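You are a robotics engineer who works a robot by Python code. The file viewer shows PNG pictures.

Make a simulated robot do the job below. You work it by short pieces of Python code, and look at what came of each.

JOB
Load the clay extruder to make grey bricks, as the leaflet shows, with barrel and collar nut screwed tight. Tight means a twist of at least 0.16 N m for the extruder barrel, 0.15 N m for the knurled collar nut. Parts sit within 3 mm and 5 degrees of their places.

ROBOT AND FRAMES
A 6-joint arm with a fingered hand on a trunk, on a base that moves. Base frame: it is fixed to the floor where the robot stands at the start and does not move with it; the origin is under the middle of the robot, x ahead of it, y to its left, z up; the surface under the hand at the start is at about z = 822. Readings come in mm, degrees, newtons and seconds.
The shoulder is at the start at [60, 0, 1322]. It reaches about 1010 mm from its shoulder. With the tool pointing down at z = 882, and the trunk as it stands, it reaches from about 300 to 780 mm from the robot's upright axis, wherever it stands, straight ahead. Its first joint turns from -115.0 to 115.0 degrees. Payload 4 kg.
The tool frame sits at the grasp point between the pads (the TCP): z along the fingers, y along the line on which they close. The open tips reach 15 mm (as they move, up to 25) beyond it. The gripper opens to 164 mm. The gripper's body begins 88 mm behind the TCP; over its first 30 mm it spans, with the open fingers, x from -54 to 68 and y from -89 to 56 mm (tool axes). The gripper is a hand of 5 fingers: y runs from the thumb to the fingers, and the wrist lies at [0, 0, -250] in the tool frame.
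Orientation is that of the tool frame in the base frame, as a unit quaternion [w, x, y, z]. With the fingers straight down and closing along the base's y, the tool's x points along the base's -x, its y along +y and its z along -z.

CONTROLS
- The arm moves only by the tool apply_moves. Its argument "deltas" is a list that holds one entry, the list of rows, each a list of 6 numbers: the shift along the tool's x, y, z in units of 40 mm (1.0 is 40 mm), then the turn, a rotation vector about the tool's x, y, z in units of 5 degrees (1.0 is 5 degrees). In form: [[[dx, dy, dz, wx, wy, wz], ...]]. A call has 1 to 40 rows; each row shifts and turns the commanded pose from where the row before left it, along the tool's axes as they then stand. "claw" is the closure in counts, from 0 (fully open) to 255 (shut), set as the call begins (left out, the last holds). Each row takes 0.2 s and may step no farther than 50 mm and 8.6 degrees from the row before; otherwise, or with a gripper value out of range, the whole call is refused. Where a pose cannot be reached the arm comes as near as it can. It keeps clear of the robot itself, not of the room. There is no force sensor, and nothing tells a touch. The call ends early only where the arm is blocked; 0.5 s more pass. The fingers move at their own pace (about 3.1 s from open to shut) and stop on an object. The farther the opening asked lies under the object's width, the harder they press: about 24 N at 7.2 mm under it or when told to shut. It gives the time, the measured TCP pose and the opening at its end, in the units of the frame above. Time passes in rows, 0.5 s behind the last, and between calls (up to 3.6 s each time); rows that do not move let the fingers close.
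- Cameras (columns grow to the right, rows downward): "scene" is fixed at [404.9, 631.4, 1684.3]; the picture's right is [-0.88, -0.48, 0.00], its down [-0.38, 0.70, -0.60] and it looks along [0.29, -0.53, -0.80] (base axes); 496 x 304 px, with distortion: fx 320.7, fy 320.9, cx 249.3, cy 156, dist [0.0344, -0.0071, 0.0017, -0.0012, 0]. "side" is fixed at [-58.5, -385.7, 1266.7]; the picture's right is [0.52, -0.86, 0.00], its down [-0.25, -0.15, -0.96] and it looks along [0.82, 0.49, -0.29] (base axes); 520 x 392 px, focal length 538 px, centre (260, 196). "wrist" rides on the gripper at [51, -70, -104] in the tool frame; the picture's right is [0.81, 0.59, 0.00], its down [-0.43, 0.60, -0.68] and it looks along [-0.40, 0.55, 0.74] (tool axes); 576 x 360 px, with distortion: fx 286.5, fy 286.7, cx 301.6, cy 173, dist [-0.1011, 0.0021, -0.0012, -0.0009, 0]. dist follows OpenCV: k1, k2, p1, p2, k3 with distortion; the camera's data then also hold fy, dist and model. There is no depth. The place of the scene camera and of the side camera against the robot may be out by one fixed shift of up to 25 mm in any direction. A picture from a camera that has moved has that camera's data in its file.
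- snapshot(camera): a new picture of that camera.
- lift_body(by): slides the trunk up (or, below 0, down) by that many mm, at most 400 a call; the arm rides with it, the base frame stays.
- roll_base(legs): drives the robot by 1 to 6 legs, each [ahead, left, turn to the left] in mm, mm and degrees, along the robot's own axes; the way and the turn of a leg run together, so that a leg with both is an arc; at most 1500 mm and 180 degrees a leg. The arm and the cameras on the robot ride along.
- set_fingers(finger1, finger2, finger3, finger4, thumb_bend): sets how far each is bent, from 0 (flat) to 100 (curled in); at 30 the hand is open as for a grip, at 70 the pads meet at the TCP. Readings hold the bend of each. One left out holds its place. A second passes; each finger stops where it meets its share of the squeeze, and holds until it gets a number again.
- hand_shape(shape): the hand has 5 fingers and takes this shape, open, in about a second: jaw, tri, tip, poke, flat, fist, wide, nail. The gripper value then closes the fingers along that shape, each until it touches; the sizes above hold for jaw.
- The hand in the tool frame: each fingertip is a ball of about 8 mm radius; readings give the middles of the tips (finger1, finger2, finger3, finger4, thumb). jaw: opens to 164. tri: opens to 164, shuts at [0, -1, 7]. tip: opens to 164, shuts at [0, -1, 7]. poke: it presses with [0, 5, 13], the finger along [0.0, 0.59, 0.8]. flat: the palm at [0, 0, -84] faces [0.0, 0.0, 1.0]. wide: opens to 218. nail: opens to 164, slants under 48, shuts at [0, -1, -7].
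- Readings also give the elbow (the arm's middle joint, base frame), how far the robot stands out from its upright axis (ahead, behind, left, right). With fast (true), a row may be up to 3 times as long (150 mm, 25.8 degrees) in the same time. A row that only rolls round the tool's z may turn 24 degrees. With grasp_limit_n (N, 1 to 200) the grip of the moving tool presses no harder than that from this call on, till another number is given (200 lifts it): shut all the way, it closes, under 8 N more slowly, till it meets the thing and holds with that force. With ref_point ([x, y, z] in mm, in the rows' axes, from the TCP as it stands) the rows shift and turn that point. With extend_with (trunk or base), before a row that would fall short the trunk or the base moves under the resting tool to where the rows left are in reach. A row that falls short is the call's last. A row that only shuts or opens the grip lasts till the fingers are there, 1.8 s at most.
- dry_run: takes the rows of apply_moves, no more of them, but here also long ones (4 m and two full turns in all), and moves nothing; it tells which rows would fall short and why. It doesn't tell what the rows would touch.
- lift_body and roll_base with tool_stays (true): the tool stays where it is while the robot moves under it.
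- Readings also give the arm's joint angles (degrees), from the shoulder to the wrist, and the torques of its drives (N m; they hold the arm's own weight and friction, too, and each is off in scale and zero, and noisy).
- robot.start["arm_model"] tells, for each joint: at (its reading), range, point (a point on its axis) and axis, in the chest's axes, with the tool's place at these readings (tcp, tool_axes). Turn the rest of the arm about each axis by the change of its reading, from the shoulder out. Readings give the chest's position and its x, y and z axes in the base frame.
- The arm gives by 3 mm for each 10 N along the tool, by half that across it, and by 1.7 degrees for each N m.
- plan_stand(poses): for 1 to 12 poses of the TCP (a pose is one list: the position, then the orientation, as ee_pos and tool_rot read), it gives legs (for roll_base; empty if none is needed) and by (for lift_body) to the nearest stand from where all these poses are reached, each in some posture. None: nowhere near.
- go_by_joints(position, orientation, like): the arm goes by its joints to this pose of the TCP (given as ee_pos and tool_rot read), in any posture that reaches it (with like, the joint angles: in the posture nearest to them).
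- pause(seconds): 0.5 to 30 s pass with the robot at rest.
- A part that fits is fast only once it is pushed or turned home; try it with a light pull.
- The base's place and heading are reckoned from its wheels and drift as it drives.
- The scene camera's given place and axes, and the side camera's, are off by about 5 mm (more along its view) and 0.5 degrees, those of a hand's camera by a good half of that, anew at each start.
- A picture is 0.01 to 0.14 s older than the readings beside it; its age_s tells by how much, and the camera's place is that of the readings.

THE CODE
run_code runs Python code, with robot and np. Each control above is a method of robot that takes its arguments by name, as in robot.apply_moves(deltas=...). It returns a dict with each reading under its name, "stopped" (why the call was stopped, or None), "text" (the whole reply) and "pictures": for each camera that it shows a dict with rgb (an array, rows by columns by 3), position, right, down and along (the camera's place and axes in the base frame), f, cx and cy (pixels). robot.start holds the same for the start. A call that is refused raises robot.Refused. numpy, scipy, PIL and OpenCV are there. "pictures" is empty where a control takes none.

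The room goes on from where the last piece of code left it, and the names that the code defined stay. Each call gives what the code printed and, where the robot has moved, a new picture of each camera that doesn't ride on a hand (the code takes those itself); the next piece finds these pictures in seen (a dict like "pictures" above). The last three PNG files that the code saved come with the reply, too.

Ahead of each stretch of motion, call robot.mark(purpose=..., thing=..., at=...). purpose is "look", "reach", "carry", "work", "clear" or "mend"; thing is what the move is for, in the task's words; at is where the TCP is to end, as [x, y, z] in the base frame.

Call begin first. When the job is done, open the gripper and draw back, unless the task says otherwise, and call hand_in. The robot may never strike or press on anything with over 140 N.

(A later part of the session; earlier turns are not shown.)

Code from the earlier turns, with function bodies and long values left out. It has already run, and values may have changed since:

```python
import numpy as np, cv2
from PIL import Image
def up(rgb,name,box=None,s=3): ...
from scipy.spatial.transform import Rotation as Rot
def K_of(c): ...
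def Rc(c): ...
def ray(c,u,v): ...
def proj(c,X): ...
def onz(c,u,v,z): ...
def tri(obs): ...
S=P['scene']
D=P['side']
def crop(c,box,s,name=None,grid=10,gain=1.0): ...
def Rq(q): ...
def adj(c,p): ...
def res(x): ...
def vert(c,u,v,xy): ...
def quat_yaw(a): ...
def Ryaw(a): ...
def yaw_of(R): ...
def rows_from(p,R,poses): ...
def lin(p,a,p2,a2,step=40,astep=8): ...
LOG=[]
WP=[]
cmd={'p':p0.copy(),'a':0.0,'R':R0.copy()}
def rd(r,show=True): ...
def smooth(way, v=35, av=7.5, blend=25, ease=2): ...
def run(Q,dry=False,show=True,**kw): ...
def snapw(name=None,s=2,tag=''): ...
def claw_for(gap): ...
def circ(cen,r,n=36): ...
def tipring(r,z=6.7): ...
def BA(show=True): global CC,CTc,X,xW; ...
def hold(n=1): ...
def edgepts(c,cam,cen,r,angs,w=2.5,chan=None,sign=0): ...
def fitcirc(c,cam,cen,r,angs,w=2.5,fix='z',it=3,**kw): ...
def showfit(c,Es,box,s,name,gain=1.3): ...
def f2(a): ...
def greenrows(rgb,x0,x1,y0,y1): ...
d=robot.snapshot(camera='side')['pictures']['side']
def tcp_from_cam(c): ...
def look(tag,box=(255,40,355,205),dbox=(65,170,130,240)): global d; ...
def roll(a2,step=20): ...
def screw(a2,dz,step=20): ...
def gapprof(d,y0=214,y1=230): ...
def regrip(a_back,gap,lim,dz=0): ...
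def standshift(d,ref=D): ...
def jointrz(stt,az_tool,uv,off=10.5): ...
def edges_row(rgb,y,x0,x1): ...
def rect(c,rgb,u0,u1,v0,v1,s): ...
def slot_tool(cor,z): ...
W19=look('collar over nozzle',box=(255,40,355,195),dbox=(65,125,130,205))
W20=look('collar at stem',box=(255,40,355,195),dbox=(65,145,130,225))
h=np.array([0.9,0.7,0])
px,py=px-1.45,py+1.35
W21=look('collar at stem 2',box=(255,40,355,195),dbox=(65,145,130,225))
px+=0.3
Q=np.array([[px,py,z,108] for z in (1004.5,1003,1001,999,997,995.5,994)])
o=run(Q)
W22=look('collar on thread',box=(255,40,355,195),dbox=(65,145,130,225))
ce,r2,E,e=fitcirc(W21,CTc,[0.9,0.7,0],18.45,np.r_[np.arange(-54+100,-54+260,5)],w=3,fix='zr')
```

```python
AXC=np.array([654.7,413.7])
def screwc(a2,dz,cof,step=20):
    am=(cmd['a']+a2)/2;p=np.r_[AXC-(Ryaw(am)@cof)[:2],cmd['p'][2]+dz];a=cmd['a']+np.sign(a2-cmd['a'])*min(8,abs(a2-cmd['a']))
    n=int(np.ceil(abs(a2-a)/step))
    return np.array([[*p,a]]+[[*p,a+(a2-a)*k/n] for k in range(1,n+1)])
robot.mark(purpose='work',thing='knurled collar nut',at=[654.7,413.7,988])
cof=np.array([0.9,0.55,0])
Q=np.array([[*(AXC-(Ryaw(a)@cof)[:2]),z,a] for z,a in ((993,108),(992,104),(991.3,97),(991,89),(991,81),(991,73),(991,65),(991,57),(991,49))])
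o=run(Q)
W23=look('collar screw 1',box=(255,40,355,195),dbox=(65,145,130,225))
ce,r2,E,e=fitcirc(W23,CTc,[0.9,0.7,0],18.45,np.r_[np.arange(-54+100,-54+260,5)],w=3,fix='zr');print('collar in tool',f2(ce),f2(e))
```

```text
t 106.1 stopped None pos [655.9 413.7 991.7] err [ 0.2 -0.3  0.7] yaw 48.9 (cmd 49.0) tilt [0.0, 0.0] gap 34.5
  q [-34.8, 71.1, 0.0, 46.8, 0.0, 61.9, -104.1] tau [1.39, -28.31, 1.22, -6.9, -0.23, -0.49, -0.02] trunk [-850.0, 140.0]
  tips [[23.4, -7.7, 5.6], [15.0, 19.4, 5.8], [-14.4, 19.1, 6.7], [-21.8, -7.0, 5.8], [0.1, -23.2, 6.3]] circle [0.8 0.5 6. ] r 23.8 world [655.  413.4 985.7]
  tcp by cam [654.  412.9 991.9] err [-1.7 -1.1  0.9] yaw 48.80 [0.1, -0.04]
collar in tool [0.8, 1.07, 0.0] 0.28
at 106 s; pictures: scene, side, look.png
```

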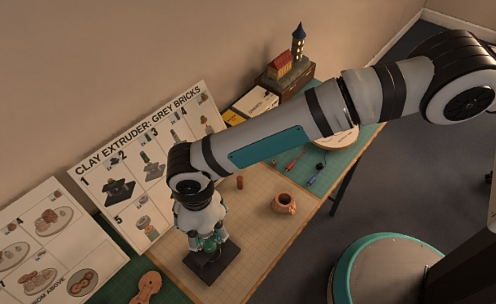

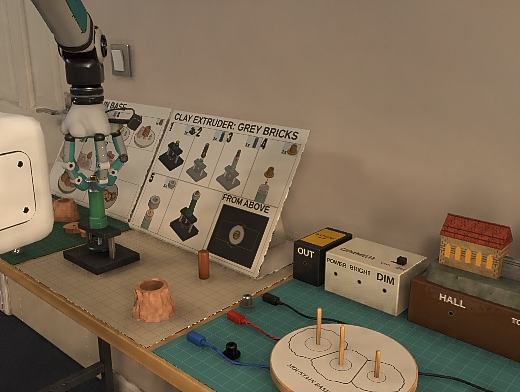

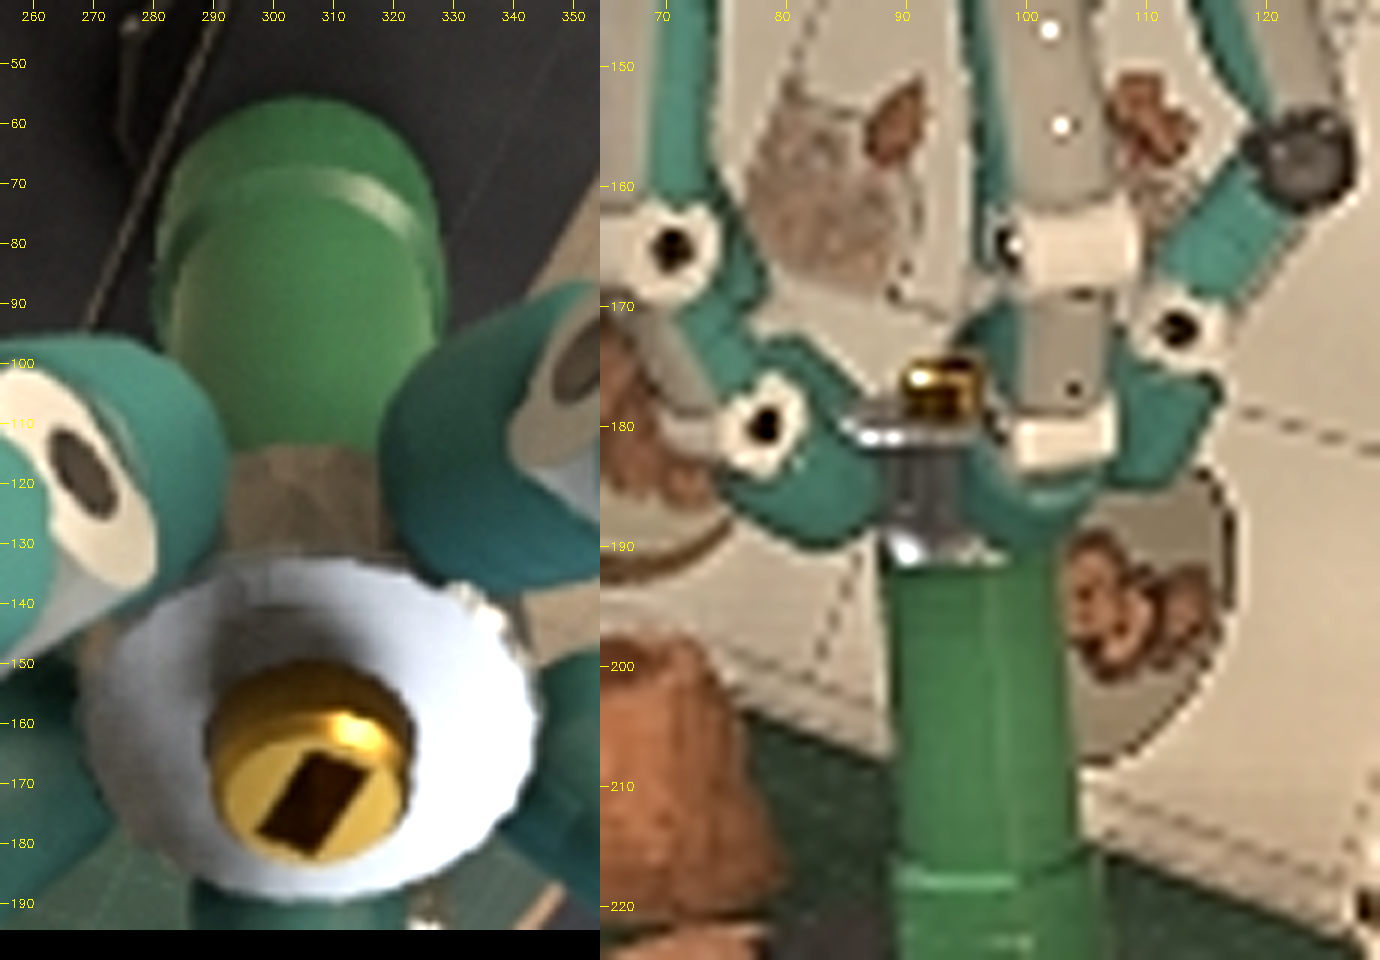

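```python
def slotang(c,stt,ztop=1000.3,cen=None,dbg=None):
    zt=stt['p'][2]-ztop;s=0.1
    if cen is None: cen=(0.8,0.6)
    U,V=np.meshgrid(np.arange(-9,9,s),np.arange(-9,9,s));Pw=np.c_[U.ravel(),V.ravel(),0*U.ravel()]
    Pt=Pw@stt['R'];Pt[:,2]=zt;Pt[:,:2]+=cen
    p=proj(CTc,Pt).reshape(*U.shape,2).astype(np.float32)
    im=cv2.remap(c['rgb'],p[...,0],p[...,1],cv2.INTER_CUBIC);g=im[...,1].astype(float)
    m=(U**2+V**2<6.5**2);thr=0.5*(np.percentile(g[m],12)+np.percentile(g[m],62))
    n,lab=cv2.connectedComponents(((g<thr)&(U**2+V**2<7.2**2)).astype(np.uint8));k=lab[90,90]
    if k==0: return None
    mk=lab==k;xy=np.c_[U[mk],V[mk]];w_,v_=np.linalg.eigh(np.cov(xy.T));a=np.degrees(np.arctan2(v_[1,1],v_[0,1]))%180
    if dbg: Image.fromarray(cv2.resize(im[::-1],None,fx=3,fy=3)).save(dbg)
    return round(float(a),1),f2(xy.mean(0)),f2(np.sqrt(12*w_))
print(slotang(W22,WP[-2]['st']),slotang(W23,WP[-1]['st']))
for a2 in (-42,-133,-224):
    o=run(screwc(a2,-0.35,cof))
    c=look('collar %d'%a2,box=(255,40,355,195),dbox=(65,145,130,225));print('  slot',slotang(c,o),standshift(d))
    if abs(o['r']['joint torques'][6])>0.2: break
```

```text
(77.6, [-0.69, -0.52], [5.34, 9.96]) (78.5, [0.05, -0.73], [5.14, 9.83])
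t 107.7 stopped None pos [654.8 414.1 992.4] err [-0.8  0.9  1.8] yaw -42.1 (cmd -42.0) tilt [0.02, -0.26] gap 33.7
  q [-34.7, 71.2, 0.0, 46.7, -0.1, 62.1, -13.2] tau [0.26, -27.19, 1.14, -7.37, -0.02, -0.52, -0.03] trunk [-850.0, 140.0]
  tips [[23.4, -7.7, 5.6], [13.4, 19.9, 5.9], [-14.4, 19.1, 6.7], [-21.7, -8.1, 5.9], [0.1, -23.2, 6.3]] circle [0.6 0.3 6.1] r 23.8 world [654.6 414.7 986.3]
  tcp by cam [656.5 413.  993. ] err [ 0.9 -0.2  2.4] yaw -42.14 [-0.04, -0.19]
  slot (77.0, [0.43, -0.4], [5.27, 10.1]) (1.29, 5.1)
t 109.5 stopped None pos [653.2 412.9 991.7] err [-1.   0.1  1.4] yaw -133.2 (cmd -133.0) tilt [0.11, 0.05] gap 34.0
  q [-34.8, 70.7, 0.0, 47.8, 0.0, 61.3, 78.0] tau [1.18, -27.57, 1.11, -7.14, 0.04, -0.52, -0.06] trunk [-850.0, 140.0]
  tips [[23.4, -7.7, 5.6], [15.6, 20.4, 6.8], [-14.4, 19.1, 6.7], [-21.5, -6.2, 5.5], [0.1, -23.2, 6.3]] circle [1.3 1.  6.2] r 24.0 world [654.8 413.2 985.5]
  tcp by cam [654.4 412.4 991.2] err [ 0.2 -0.3  0.9] yaw -133.30 [0.11, -0.06]
  slot (78.2, [0.16, -0.78], [5.28, 10.13]) (2.16, 9.9)
t 111.1 stopped None pos [654.5 414.6 991.6] err [0.7 0.4 1.7] yaw 136.1 (cmd -224.0) tilt [0.0, -0.0] gap 34.0
  q [-34.8, 70.8, 0.0, 47.5, 0.1, 61.4, 168.8] tau [1.12, -28.28, 0.97, -7.13, -0.29, -0.41, 0.05] trunk [-850.0, 140.0]
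  tips [[23.4, -7.7, 5.6], [15.6, 20.4, 6.8], [-14.4, 19.1, 6.7], [-21.5, -6.2, 5.5], [0.1, -23.2, 6.3]] circle [1.3 1.  6.2] r 24.0 world [654.7 413.  985.4]
  tcp by cam [652.8 412.1 990.4] err [-1.  -2.1  0.5] yaw 135.94 [0.2, 0.05]
  slot (76.7, [-0.59, -0.58], [5.21, 9.98]) (2.17, 10.1)
at 111 s; pictures: scene, side, look.png
```

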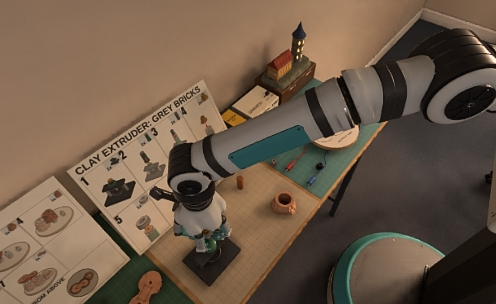

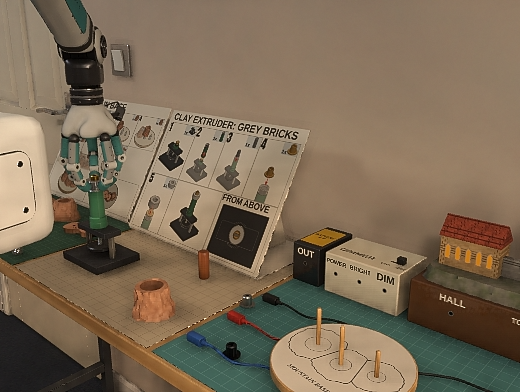

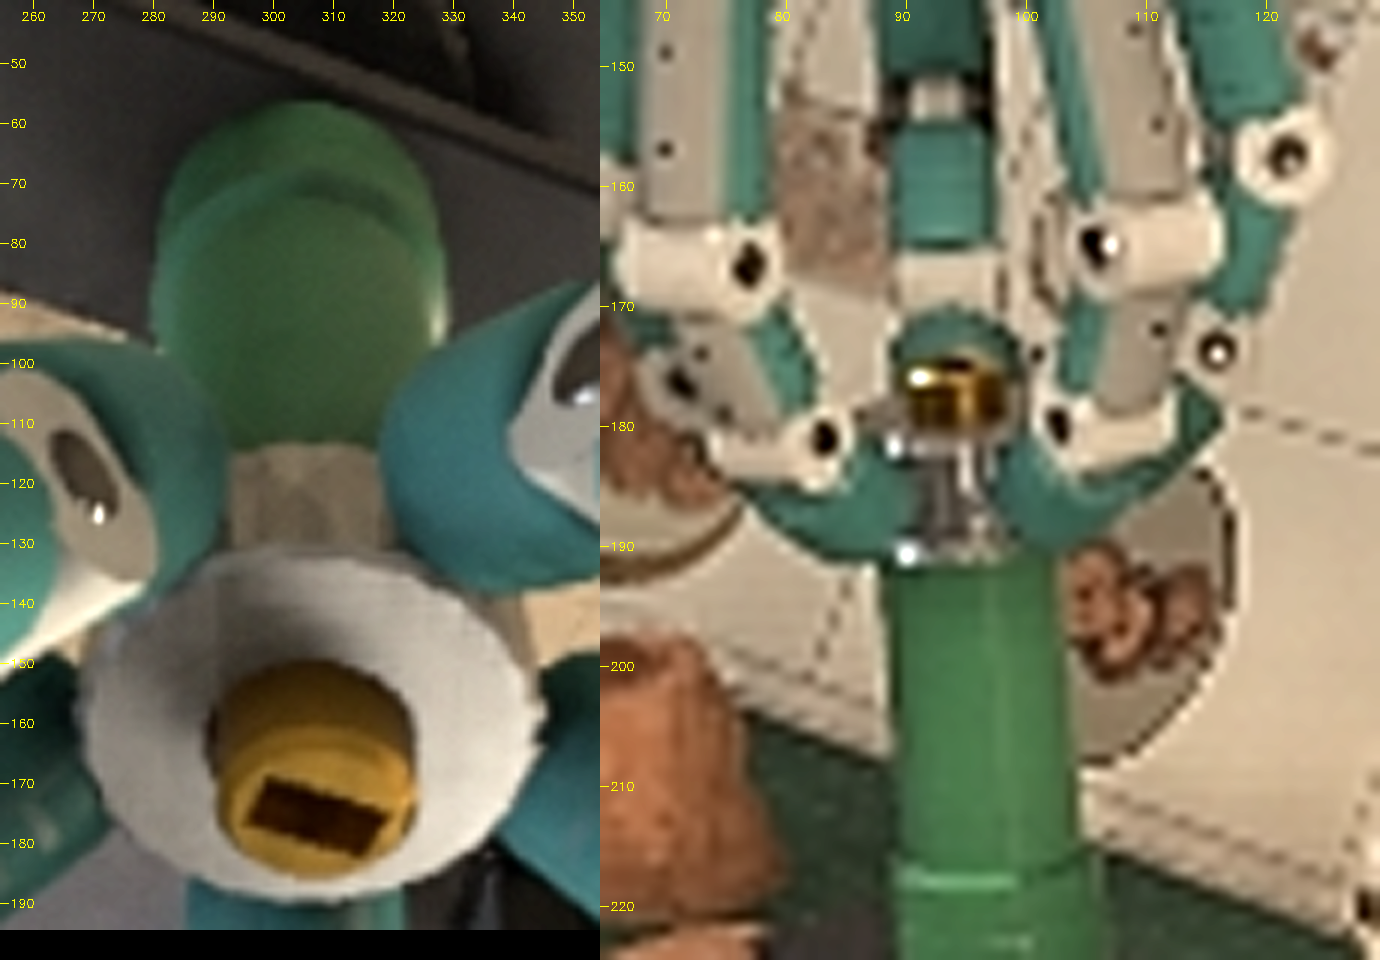

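```python
def regripc(a_back,gap,lim,dz=0):
    p=np.r_[AXC,cmd['p'][2]+dz];a=cmd['a'];n=int(np.ceil(abs(a_back-a)/23.5))
    Q=np.array([[*p,a]]*2+[[*p,a+(a_back-a)*k/n] for k in range(1,n+1)])
    o=run(Q,claw=claw_for(gap),show=False);print('open',o['r']['finger_gap'],o['p'],o['r']['joint torques'][6])
    return run(hold(1),claw=255,grasp_limit_n=lim)
o=regripc(108,50,12,dz=1.2)
cof=np.r_[o['c'][:2]*0.7,0]
for a2 in (25,-58,-141,-224):
    o=run(screwc(a2,-0.37,cof))
    c=look('collar2 %d'%a2,box=(255,40,355,195),dbox=(65,145,130,225));print('  slot',slotang(c,o),standshift(d))
    if abs(o['r']['joint torques'][6])>0.19: break
```

```text
open 50.5 [654.8 413.2 990.4] 0.04
t 116.4 stopped None pos [653.6 414.  989.1] err [-1.1  0.3 -2. ] yaw 107.6 (cmd 108.0) tilt [-0.02, -0.41] gap 35.2
  q [-34.9, 70.9, 0.0, 47.4, -0.3, 61.6, -162.6] tau [0.58, -31.6, 1.77, -8.41, 0.01, -0.38, 0.04] trunk [-850.0, 140.0]
  tips [[23.9, -8.2, 7.3], [15.4, 19.4, 5.7], [-14.1, 20.6, 6.3], [-23.9, -8.2, 7.9], [0.1, -25.0, 6.0]] circle [-0.  -0.2  6.6] r 25.1 world [653.7 414.  982.5]
t 118.6 stopped None pos [653.9 414.2 988.6] err [-0.7  0.5 -2.2] yaw 24.8 (cmd 25.0) tilt [-0.13, -0.5] gap 34.9
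  q [-34.8, 71.1, 0.0, 47.1, -0.3, 61.9, -79.9] tau [1.37, -33.36, 1.18, -9.07, -0.5, -0.14, -0.03] trunk [-850.0, 140.0]
  tips [[22.9, -7.2, 6.7], [14.1, 18.5, 6.0], [-14.1, 20.6, 6.3], [-22.7, -7.4, 6.1], [-0.1, -24.0, 6.2]] circle [-0.4  0.1  6.3] r 24.0 world [654.2 414.4 982.3]
  tcp by cam [654.4 414.7 989.1] err [-0.2  1.  -1.7] yaw 24.94 [-0.23, -0.49]
  slot (78.0, [1.15, -0.88], [5.26, 10.16]) (1.28, 5.2)
t 120.0 stopped None pos [655.1 414.2 989.6] err [ 0.4  0.4 -0.8] yaw -57.9 (cmd -58.0) tilt [0.0, 0.0] gap 34.5
  q [-34.7, 70.9, 0.0, 47.6, 0.1, 61.4, 2.6] tau [3.19, -33.37, 1.21, -8.64, -1.07, -0.11, 0.08] trunk [-850.0, 140.0]
  tips [[23.0, -7.4, 7.0], [13.4, 20.1, 7.4], [-14.1, 20.6, 6.3], [-22.9, -6.8, 7.6], [-0.1, -24.0, 6.2]] circle [-0.1  0.4  6.9] r 24.2 world [655.4 414.3 982.7]
  tcp by cam [655.5 413.6 989.3] err [ 0.8 -0.2 -1.1] yaw -57.90 [-0.11, -0.05]
  slot (75.7, [0.84, -1.33], [5.35, 9.99]) (2.17, 9.7)
t 121.5 stopped None pos [655.1 414.2 989.2] err [ 0.3  0.5 -0.8] yaw -141.2 (cmd -141.0) tilt [0.22, 0.08] gap 34.5
  q [-34.7, 70.6, 0.0, 48.2, 0.0, 60.8, 85.9] tau [0.65, -32.71, 1.32, -7.49, -0.49, 0.31, 0.17] trunk [-850.0, 140.0]
  tips [[23.0, -7.4, 7.0], [13.4, 20.1, 7.4], [-14.6, 18.4, 5.0], [-22.9, -6.8, 7.6], [-0.1, -24.0, 6.2]] circle [ 0.3 -0.1  6.6] r 23.9 world [655.3 414.5 982.6]
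  tcp by cam [655.5 411.2 989.4] err [ 0.7 -2.5 -0.6] yaw -141.12 [0.17, 0.07]
  slot (78.2, [-0.82, -1.0], [5.2, 9.97]) (1.22, 5.0)
t 122.9 stopped None pos [654.9 413.  988.1] err [ 0.2 -0.6 -1.6] yaw 135.6 (cmd -224.0) tilt [0.11, -0.04] gap 34.5
  q [-34.7, 70.7, 0.0, 48.0, 0.0, 61.1, 169.0] tau [2.34, -31.3, 0.78, -8.72, -0.43, 0.38, -0.02] trunk [-850.0, 140.0]
  tips [[23.0, -7.4, 7.0], [13.5, 19.8, 5.4], [-15.1, 18.6, 6.1], [-22.9, -6.8, 7.6], [0.3, -25.3, 6.3]] circle [ 0.1 -0.6  6.5] r 24.3 world [655.4 413.3 981.6]
  tcp by cam [653.3 411.8 987.7] err [-1.4 -1.8 -2. ] yaw 135.61 [0.1, -0.03]
  slot (77.3, [-0.44, 1.05], [5.21, 10.02]) (2.17, 9.6)
at 123 s; pictures: scene, side, look.png
```

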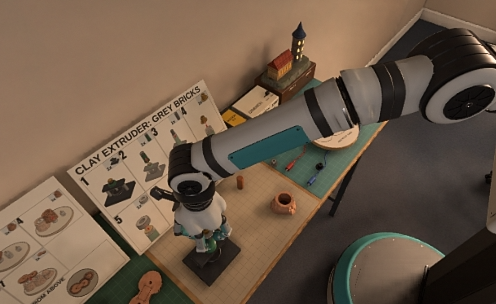

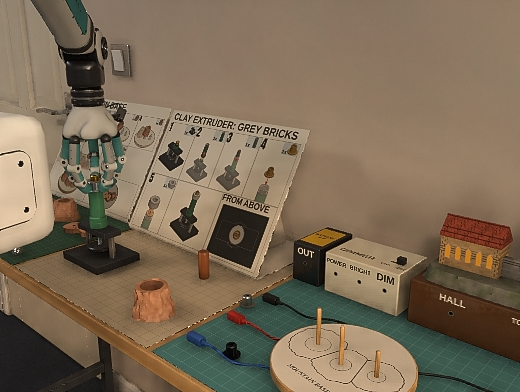

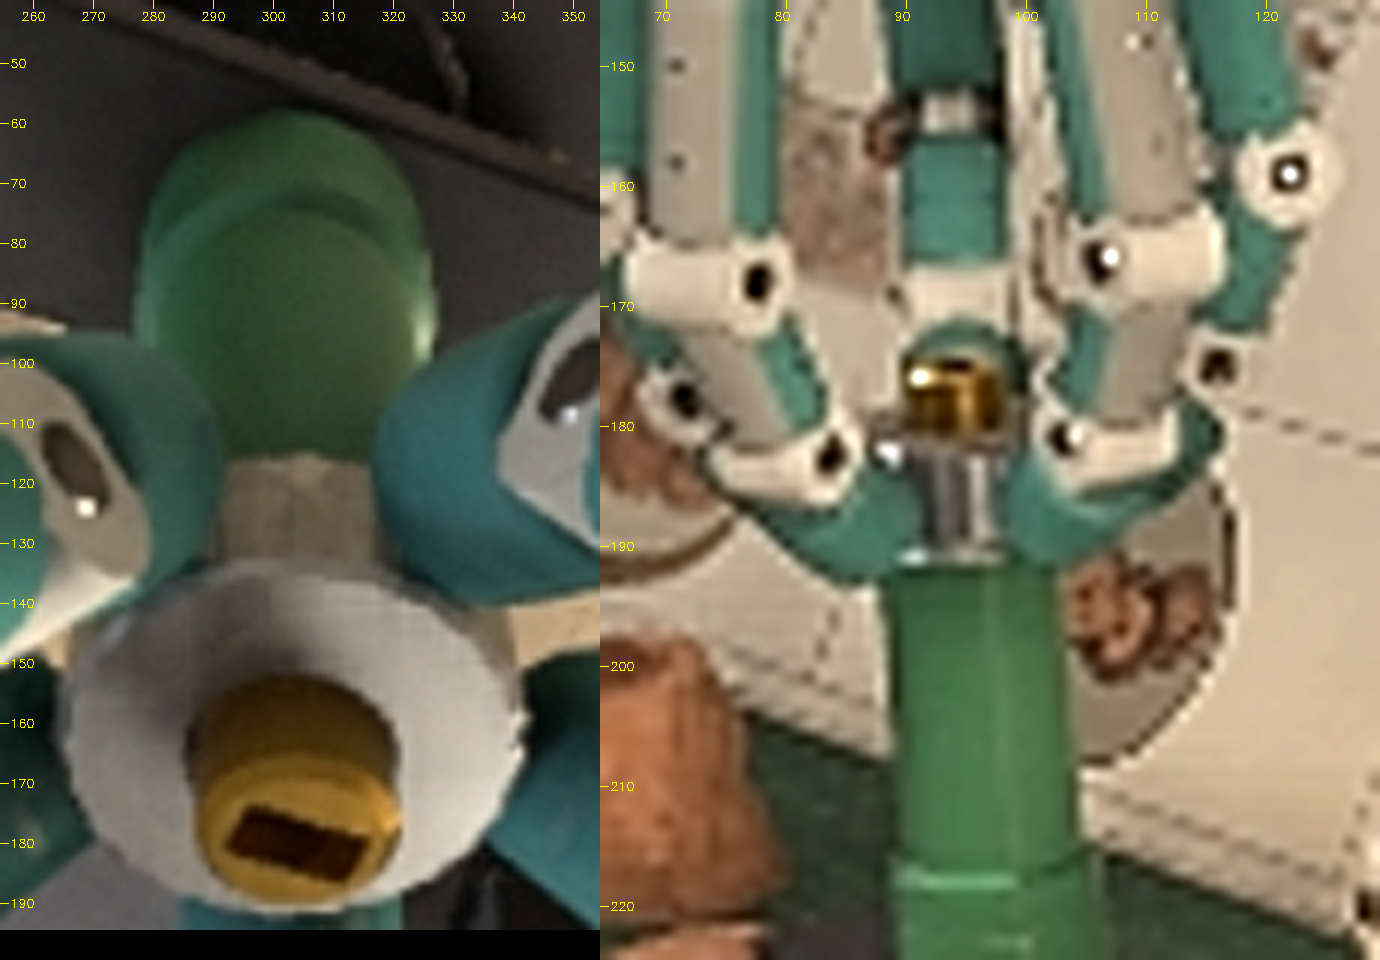

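```python
AXC=np.array([654.5,413.9])
o=regripc(108,50,11,dz=0.6)
cof=np.r_[o['c'][:2]*0.7,0]
for a2 in (53,-2,-47,-92,-125,-158,-191,-224):
    o=run(screwc(a2,-1.5*abs(a2-cmd['a'])/360,cof),show=False)
    c=look('collar3 %d'%a2,box=(255,40,355,195),dbox=(65,145,130,225))
    print(a2,'tau',o['r']['joint torques'],'slot',slotang(c,o),standshift(d),'tip angles',np.round(np.mean((np.degrees(np.arctan2(o['t'][:,1]-o['c'][1],o['t'][:,0]-o['c'][0]))-[-18,54,126,198,270]+180)%360-180),1))
    if abs(o['r']['joint torques'][6])>0.19: break
```

```text
open 51.0 [652.5 412.8 989.6] -0.04
t 129.0 stopped None pos [652.8 412.4 989.5] err [-1.7 -1.5 -0.8] yaw 107.7 (cmd 108.0) tilt [0.19, -0.14] gap 34.9
  q [-34.8, 70.5, 0.0, 48.3, -0.2, 60.9, -162.8] tau [-0.14, -31.84, 0.95, -8.36, 0.08, -0.37, 0.0] trunk [-850.0, 140.0]
  tips [[21.7, -7.0, 5.8], [13.1, 18.6, 6.0], [-14.5, 19.1, 6.2], [-24.9, -7.9, 6.1], [0.3, -24.7, 6.4]] circle [-1.6 -0.8  6.1] r 24.1 world [653.1 414.1 983.4]
  tcp by cam [653.4 412.8 989.3] err [-0.4 -0.1 -0.8] yaw 52.58 [0.37, -0.14]
53 tau [2.38, -31.97, 0.67, -7.9, -0.69, 0.12, 0.15] slot None (2.18, 9.5) tip angles 0.1
  tcp by cam [653.1 413.  988.3] err [-0.2 -1.  -1.5] yaw -2.42 [0.44, -0.12]
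-2 tau [1.67, -31.86, 1.19, -6.57, -0.41, 0.87, 0.1] slot None (2.12, 9.6) tip angles 0.3
  tcp by cam [653.5 414.7 988.2] err [-0.2 -0.2 -1.4] yaw -47.69 [0.14, -0.06]
-47 tau [0.99, -31.5, 1.22, -7.27, -0.16, 0.72, 0.12] slot (74.8, [1.45, -1.91], [5.23, 10.05]) (1.25, 5.2) tip angles -1.1
  tcp by cam [654.1 413.8 989.3] err [-0.5 -1.4 -0.1] yaw -92.38 [0.12, -0.02]
-92 tau [0.8, -30.44, 1.41, -6.95, -0.13, 0.5, 0.02] slot (78.0, [-0.1, -2.12], [5.24, 9.77]) (1.2, 4.7) tip angles -0.5
  tcp by cam [656.1 413.7 988.9] err [ 0.7 -1.1 -0.4] yaw -125.61 [0.22, 0.07]
-125 tau [0.8, -31.41, 1.42, -7.2, -0.11, 0.63, 0.0] slot (77.9, [-0.78, -2.25], [5.38, 9.24]) (2.15, 9.7) tip angles -0.6
  tcp by cam [656.6 412.  988.7] err [ 0.9 -2.1 -0.5] yaw -158.41 [0.06, 0.09]
-158 tau [1.22, -30.57, 0.89, -7.21, -0.24, 0.55, 0.03] slot (76.7, [-1.82, -0.72], [5.07, 9.65]) (2.17, 10.1) tip angles -0.9
  tcp by cam [655.7 411.7 988. ] err [ 0.  -1.7 -1. ] yaw 168.76 [0.09, -0.09]
-191 tau [1.75, -32.22, 1.47, -8.15, -0.32, 0.15, 0.14] slot (70.8, [-2.86, 0.58], [6.34, 10.12]) (2.12, 9.8) tip angles 0.1
  tcp by cam [655.  410.7 987.3] err [-0.2 -2.2 -1.6] yaw 135.64 [0.15, 0.19]
-224 tau [1.42, -29.75, 1.39, -7.3, -0.35, 0.43, -0.02] slot (76.5, [-0.58, 1.85], [5.23, 10.01]) (2.17, 10.1) tip angles 0.0
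at 137 s; pictures: scene, side, look.png
```

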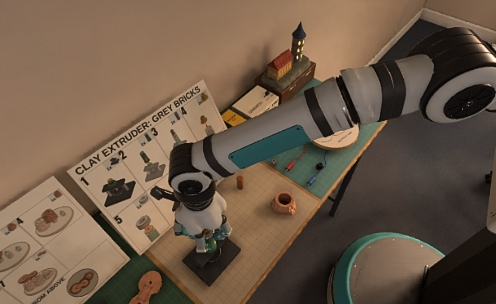

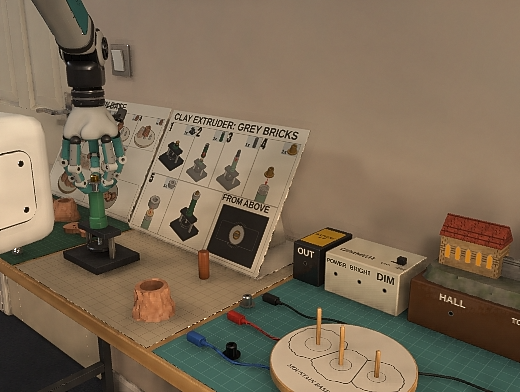

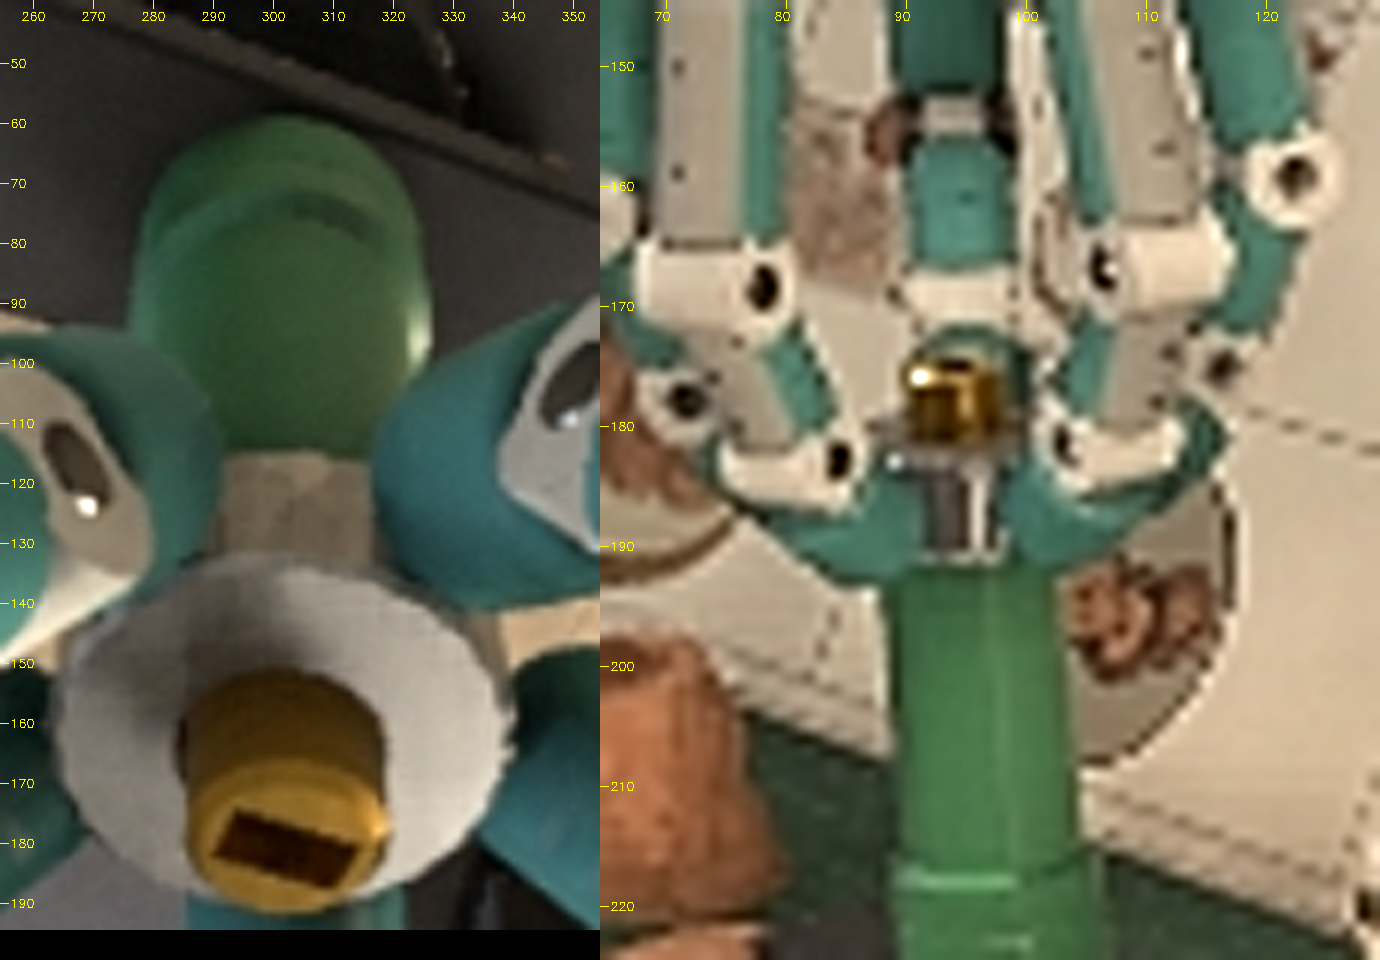

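```python
AXC=np.array([654.9,414.1])
o=regripc(108,50,11,dz=0.3)
cof=np.r_[o['c'][:2]*0.7,0]
def tipang(o): return np.round(np.mean((np.degrees(np.arctan2(o['t'][:,1]-o['c'][1],o['t'][:,0]-o['c'][0]))-[-18,54,126,198,270]+180)%360-180),1)
for a2 in range(78,-225,-30):
    o=run(screwc(a2,-0.12,cof,15),show=False)
    c=look('collar4 %d'%a2,box=(255,40,355,195),dbox=(65,145,130,225))
    print(a2,'tau',o['r']['joint torques'],'slot',slotang(c,o,cen=o['c'][:2]),standshift(d),'tip angles',tipang(o))
    if abs(o['r']['joint torques'][6])>0.19 or tipang(o)<-2: break
```

```text
open 49.9 [654.1 412.6 988.3] 0.18
t 142.7 stopped None pos [653.6 412.9 988.4] err [-1.3 -1.2 -0.8] yaw 107.7 (cmd 108.0) tilt [-0.16, -0.02] gap 33.3
  q [-34.8, 71.0, 0.0, 47.5, 0.0, 61.4, -162.9] tau [0.39, -32.18, 0.91, -8.11, -0.09, -0.3, 0.05] trunk [-850.0, 140.0]
  tips [[23.8, -7.6, 5.2], [14.3, 19.1, 6.6], [-13.9, 18.1, 6.7], [-22.2, -8.1, 5.9], [-0.3, -25.2, 6.6]] circle [ 0.8 -1.   6.2] r 24.1 world [654.8 412.5 982.2]
  tcp by cam [653.3 412.8 988.8] err [-0.9 -1.8 -0.3] yaw 77.60 [0.22, -0.09]
78 tau [1.24, -32.51, 1.08, -8.39, -0.29, -0.08, 0.04] slot (71.8, [-1.38, 0.04], [6.99, 9.74]) (2.14, 9.7) tip angles 0.4
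  tcp by cam [653.2 414.7 988.3] err [-1.4 -0.1 -0.7] yaw 47.52 [-0.1, -0.25]
48 tau [1.27, -32.7, 1.27, -8.33, -0.34, -0.1, -0.06] slot (77.3, [-0.18, 0.87], [5.16, 9.91]) (2.17, 9.9) tip angles -0.1
  tcp by cam [654.1 412.5 988.5] err [-0.8 -2.5 -0.3] yaw 17.70 [-0.11, -0.25]
18 tau [1.56, -32.54, 0.75, -8.24, -0.55, -0.07, 0.06] slot (76.1, [0.09, -0.02], [5.18, 10.0]) (2.17, 10.2) tip angles 0.8
  tcp by cam [654.4 413.5 987.8] err [-1.  -1.3 -0.9] yaw -12.29 [-0.12, -0.09]
-12 tau [2.05, -32.55, 1.13, -8.15, -0.43, -0.07, 0.19] slot (75.7, [0.24, 0.09], [5.26, 10.07]) (2.21, 10.2) tip angles -1.9
  tcp by cam [656.7 414.2 987.2] err [ 1.  -0.2 -1.4] yaw -41.98 [-0.03, 0.02]
-42 tau [2.27, -33.15, 1.75, -9.35, -0.43, -0.61, 0.32] slot (75.0, [0.79, -0.81], [5.26, 10.11]) (2.14, 10.1) tip angles -3.2
at 147 s; pictures: scene, side, look.png
```

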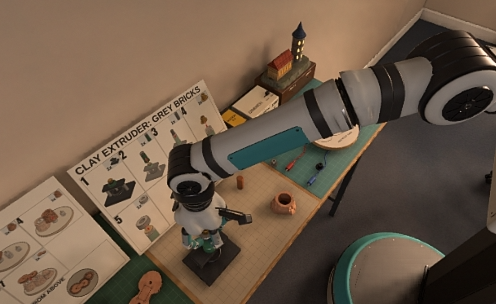

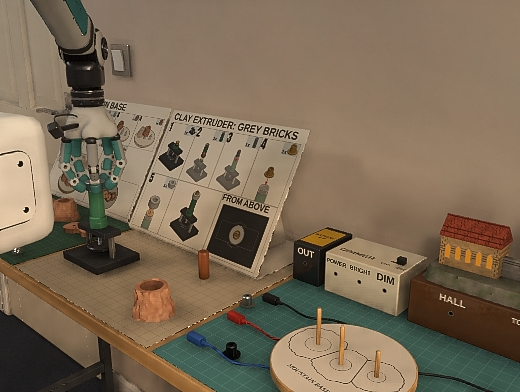

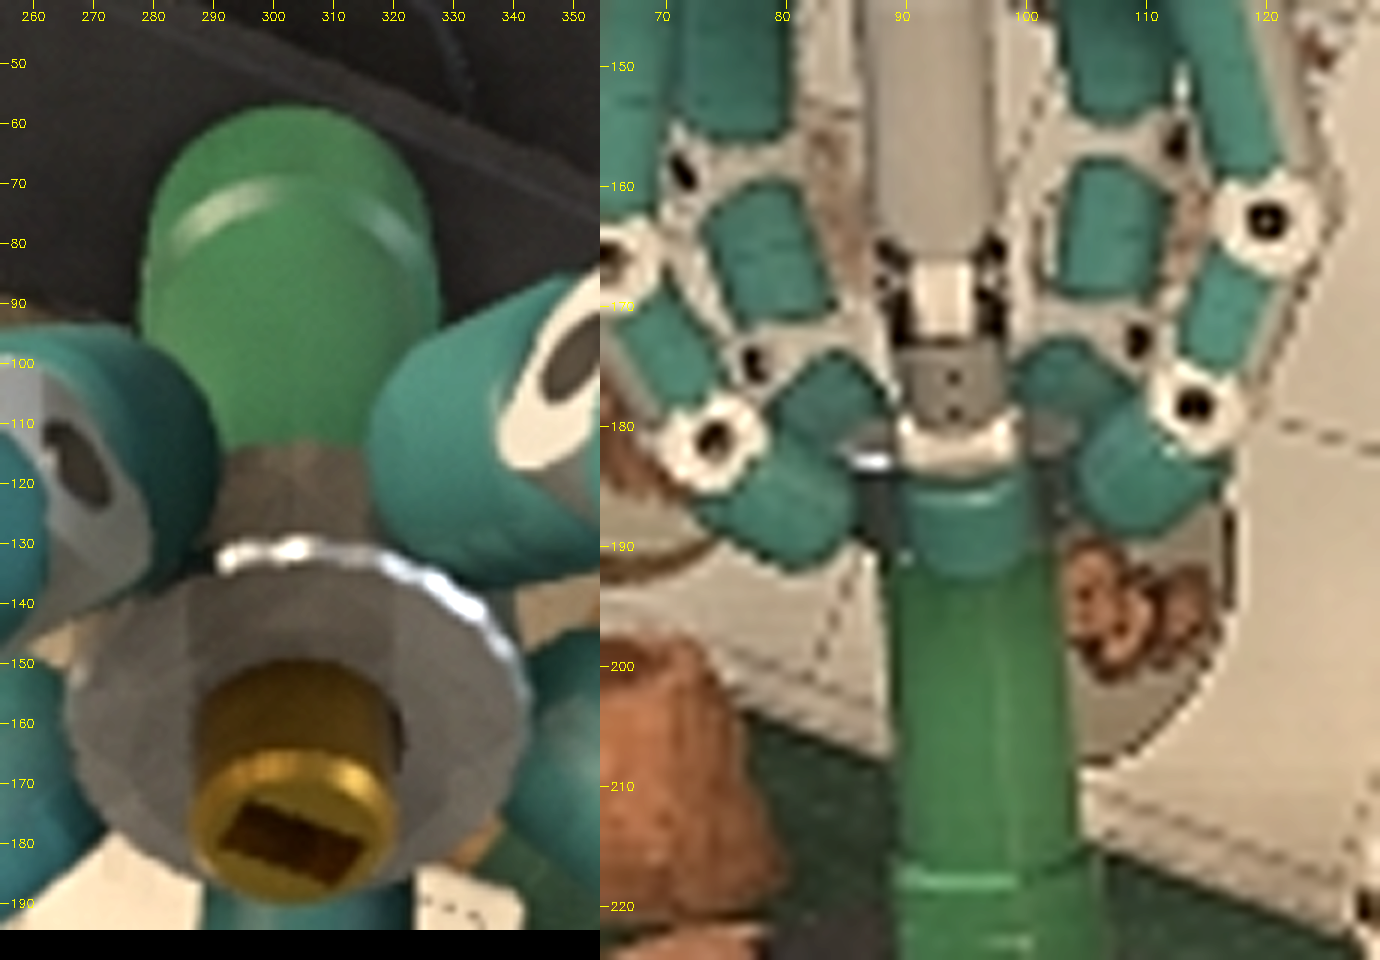

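```python
for k in range(2):
    r=robot.pause(seconds=0.5);print(r['joint torques'],r['fingertips'])
b7=[l['r']['joint torques'][6] for l in LOG if abs(l['r']['joint torques'][6])<0.25];print(np.round([np.mean(b7),np.std(b7)],3).tolist())
def topview(c,stt,z,cen,half,s):
    U,V=np.meshgrid(np.arange(-half,half,1/s),np.arange(half,-half,-1/s))
    Rr=Rot.from_euler('z',78.5,degrees=True).as_matrix()
    Pw=np.c_[U.ravel(),V.ravel(),0*U.ravel()]@Rr.T
    Pt=Pw@stt['R'];Pt[:,2]+=stt['p'][2]-z;Pt[:,:2]+=cen
    p=proj(CTc,Pt).reshape(*U.shape,2).astype(np.float32)
    return cv2.remap(c['rgb'],p[...,0],p[...,1],cv2.INTER_CUBIC)
a=topview(c,o,1000.3,o['c'][:2],10,30);b=topview(c,o,898,o['c'][:2],60,5)
a=np.clip(a*1.6,0,255).astype(np.uint8);b=np.clip(b*3.0,0,255).astype(np.uint8)
for im in (a,b):
    for y in range(0,600,40): cv2.line(im,(0,y),(599,y),(0,255,255),1) if False else [cv2.circle(im,(x,y),1,(0,255,255),-1) for x in range(0,600,40)]
Image.fromarray(np.hstack([a,b])).save('a.png')
```

```text
[1.84, -32.97, 0.45, -9.34, -0.37, -0.51, 0.31] [[22.7, -8.3, 6.3], [15.2, 17.8, 7.3], [-12.9, 19.0, 6.4], [-23.3, -7.3, 5.6], [-0.3, -25.2, 6.6]]
[1.75, -33.11, 0.89, -8.68, -0.45, -0.46, 0.24] [[22.7, -8.3, 6.3], [15.2, 17.8, 7.3], [-12.9, 19.0, 6.4], [-23.3, -7.3, 5.6], [-0.3, -25.2, 6.6]]
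[0.038, 0.066]
at 148 s; pictures: scene, side, a.png
```

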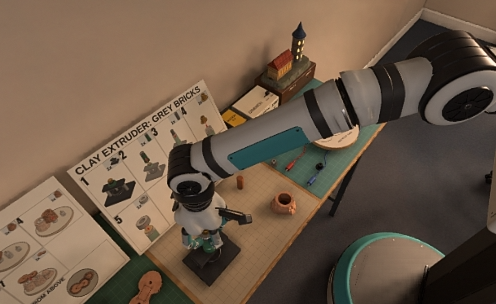

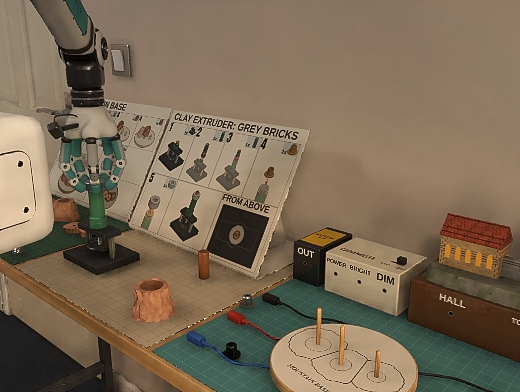

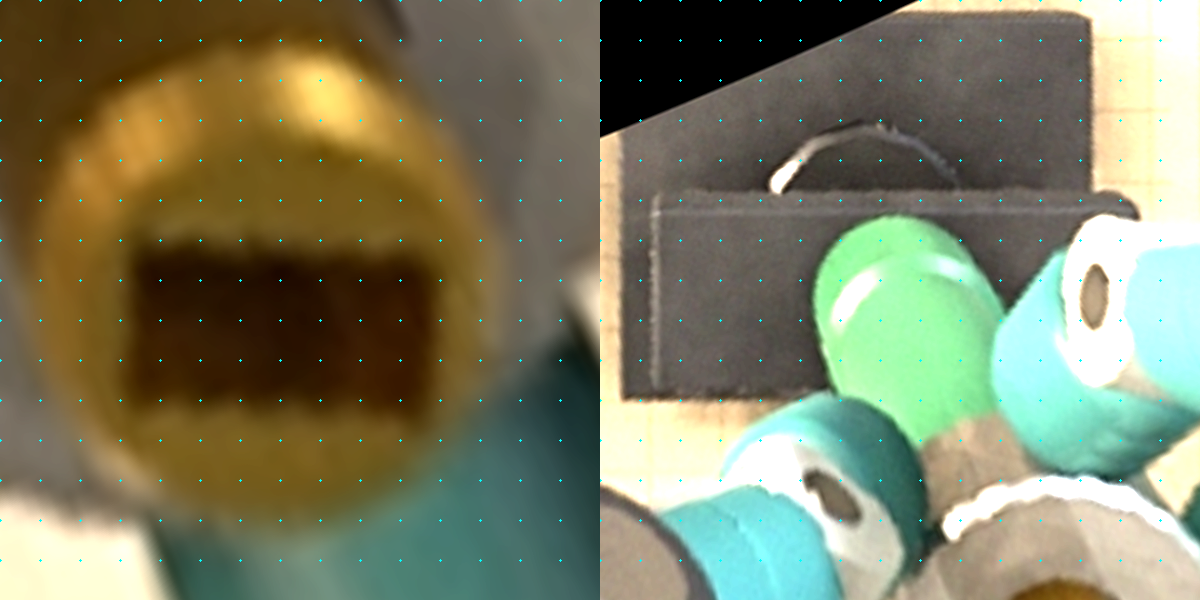

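```python
T=[0.32,0.31,0.24]
for k in range(4):
    r=robot.pause(seconds=0.5);T.append(r['joint torques'][6])
print(T,round(np.mean(T),3),'net',round(np.mean(T)-np.mean(b7),3),'+-',round(0.06/np.sqrt(len(T)),3))
```

```text
[0.32, 0.31, 0.24, 0.33, 0.35, 0.43, 0.44] 0.346 net 0.307 +- 0.023
at 150 s; pictures: scene, side
```

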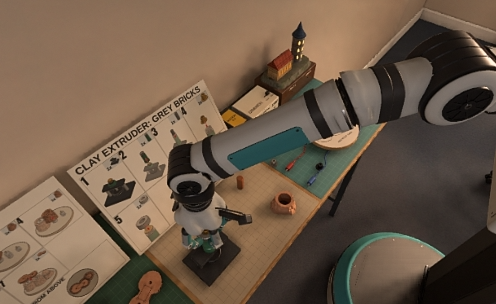

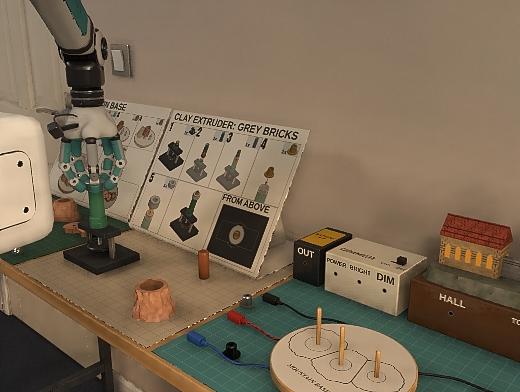

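```python
robot.mark(purpose='clear',thing='knurled collar nut',at=[570,300,1120])
p=cmd['p'].copy();a=cmd['a']
Qa=np.r_[hold(2),[[p[0],p[1],p[2]+5,a]]]
sv=dict(cmd);cmd['p']=Qa[-1,:3].copy()
Qb=smooth([(p[0],p[1],1075,a),(570,300,1120,a+12)],v=32,blend=35);cmd.update(sv)
Q=np.r_[Qa,Qb];print(run(Q,dry=True))
o=run(np.r_[Q,[Q[-1]]*1],claw=0)
d=robot.snapshot(camera='side')['pictures']['side'];s_=robot.snapshot(camera='scene')['pictures']['scene'];wf=snapw(None,tag='final')
Image.fromarray(np.hstack([crop(d,(55,160,145,280),8,gain=1.4),crop(s_,(175,200,255,296),10,gain=1.6)])).save('a.png')
def diffim(A_,B_):
    a=A_.astype(float);b=B_.astype(float);b*=np.median(a)/np.median(b);return np.clip(np.abs(a-b).max(2)*4,0,255).astype(np.uint8)
Image.fromarray(cv2.resize(np.vstack([np.pad(diffim(S['rgb'],s_['rgb']),((0,0),(0,24))),diffim(D['rgb'],d['rgb'])]),None,fx=2,fy=2)).save('b.png')
crop(wf,(0,0,576,360),2,'w.png',grid=0,gain=1.2)
```

```text
every row is in reach
fingertips at the last pose, as now bent (base frame): [[544.0, 305.0, 1113.0], [566.0, 323.0, 1112.0], [590.0, 309.0, 1112.0], [584.0, 282.0, 1113.0], [556.0, 278.0, 1113.0]]
t 156.0 stopped None pos [ 568.7  300.1 1120.8] err [-1.3  0.1  0.8] yaw -30.4 (cmd -30.0) tilt [0.05, -0.25] gap 164.2
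  q [-30.5, 36.4, 0.0, 90.4, -0.3, 53.1, -28.9] tau [0.3, -23.57, 1.21, -8.04, -0.07, -0.2, 0.06] trunk [-850.0, 140.0]
  tips [[85.9, -27.8, 6.8], [52.6, 72.9, 6.7], [-53.1, 72.5, 6.6], [-84.6, -28.2, 7.8], [0.0, -89.6, 7.6]] circle [0.4 0.1 7.1] r 89.8 world [ 568.4  300.4 1113.7]
at 156 s; pictures: scene, side, a.png, b.png, w.png
```

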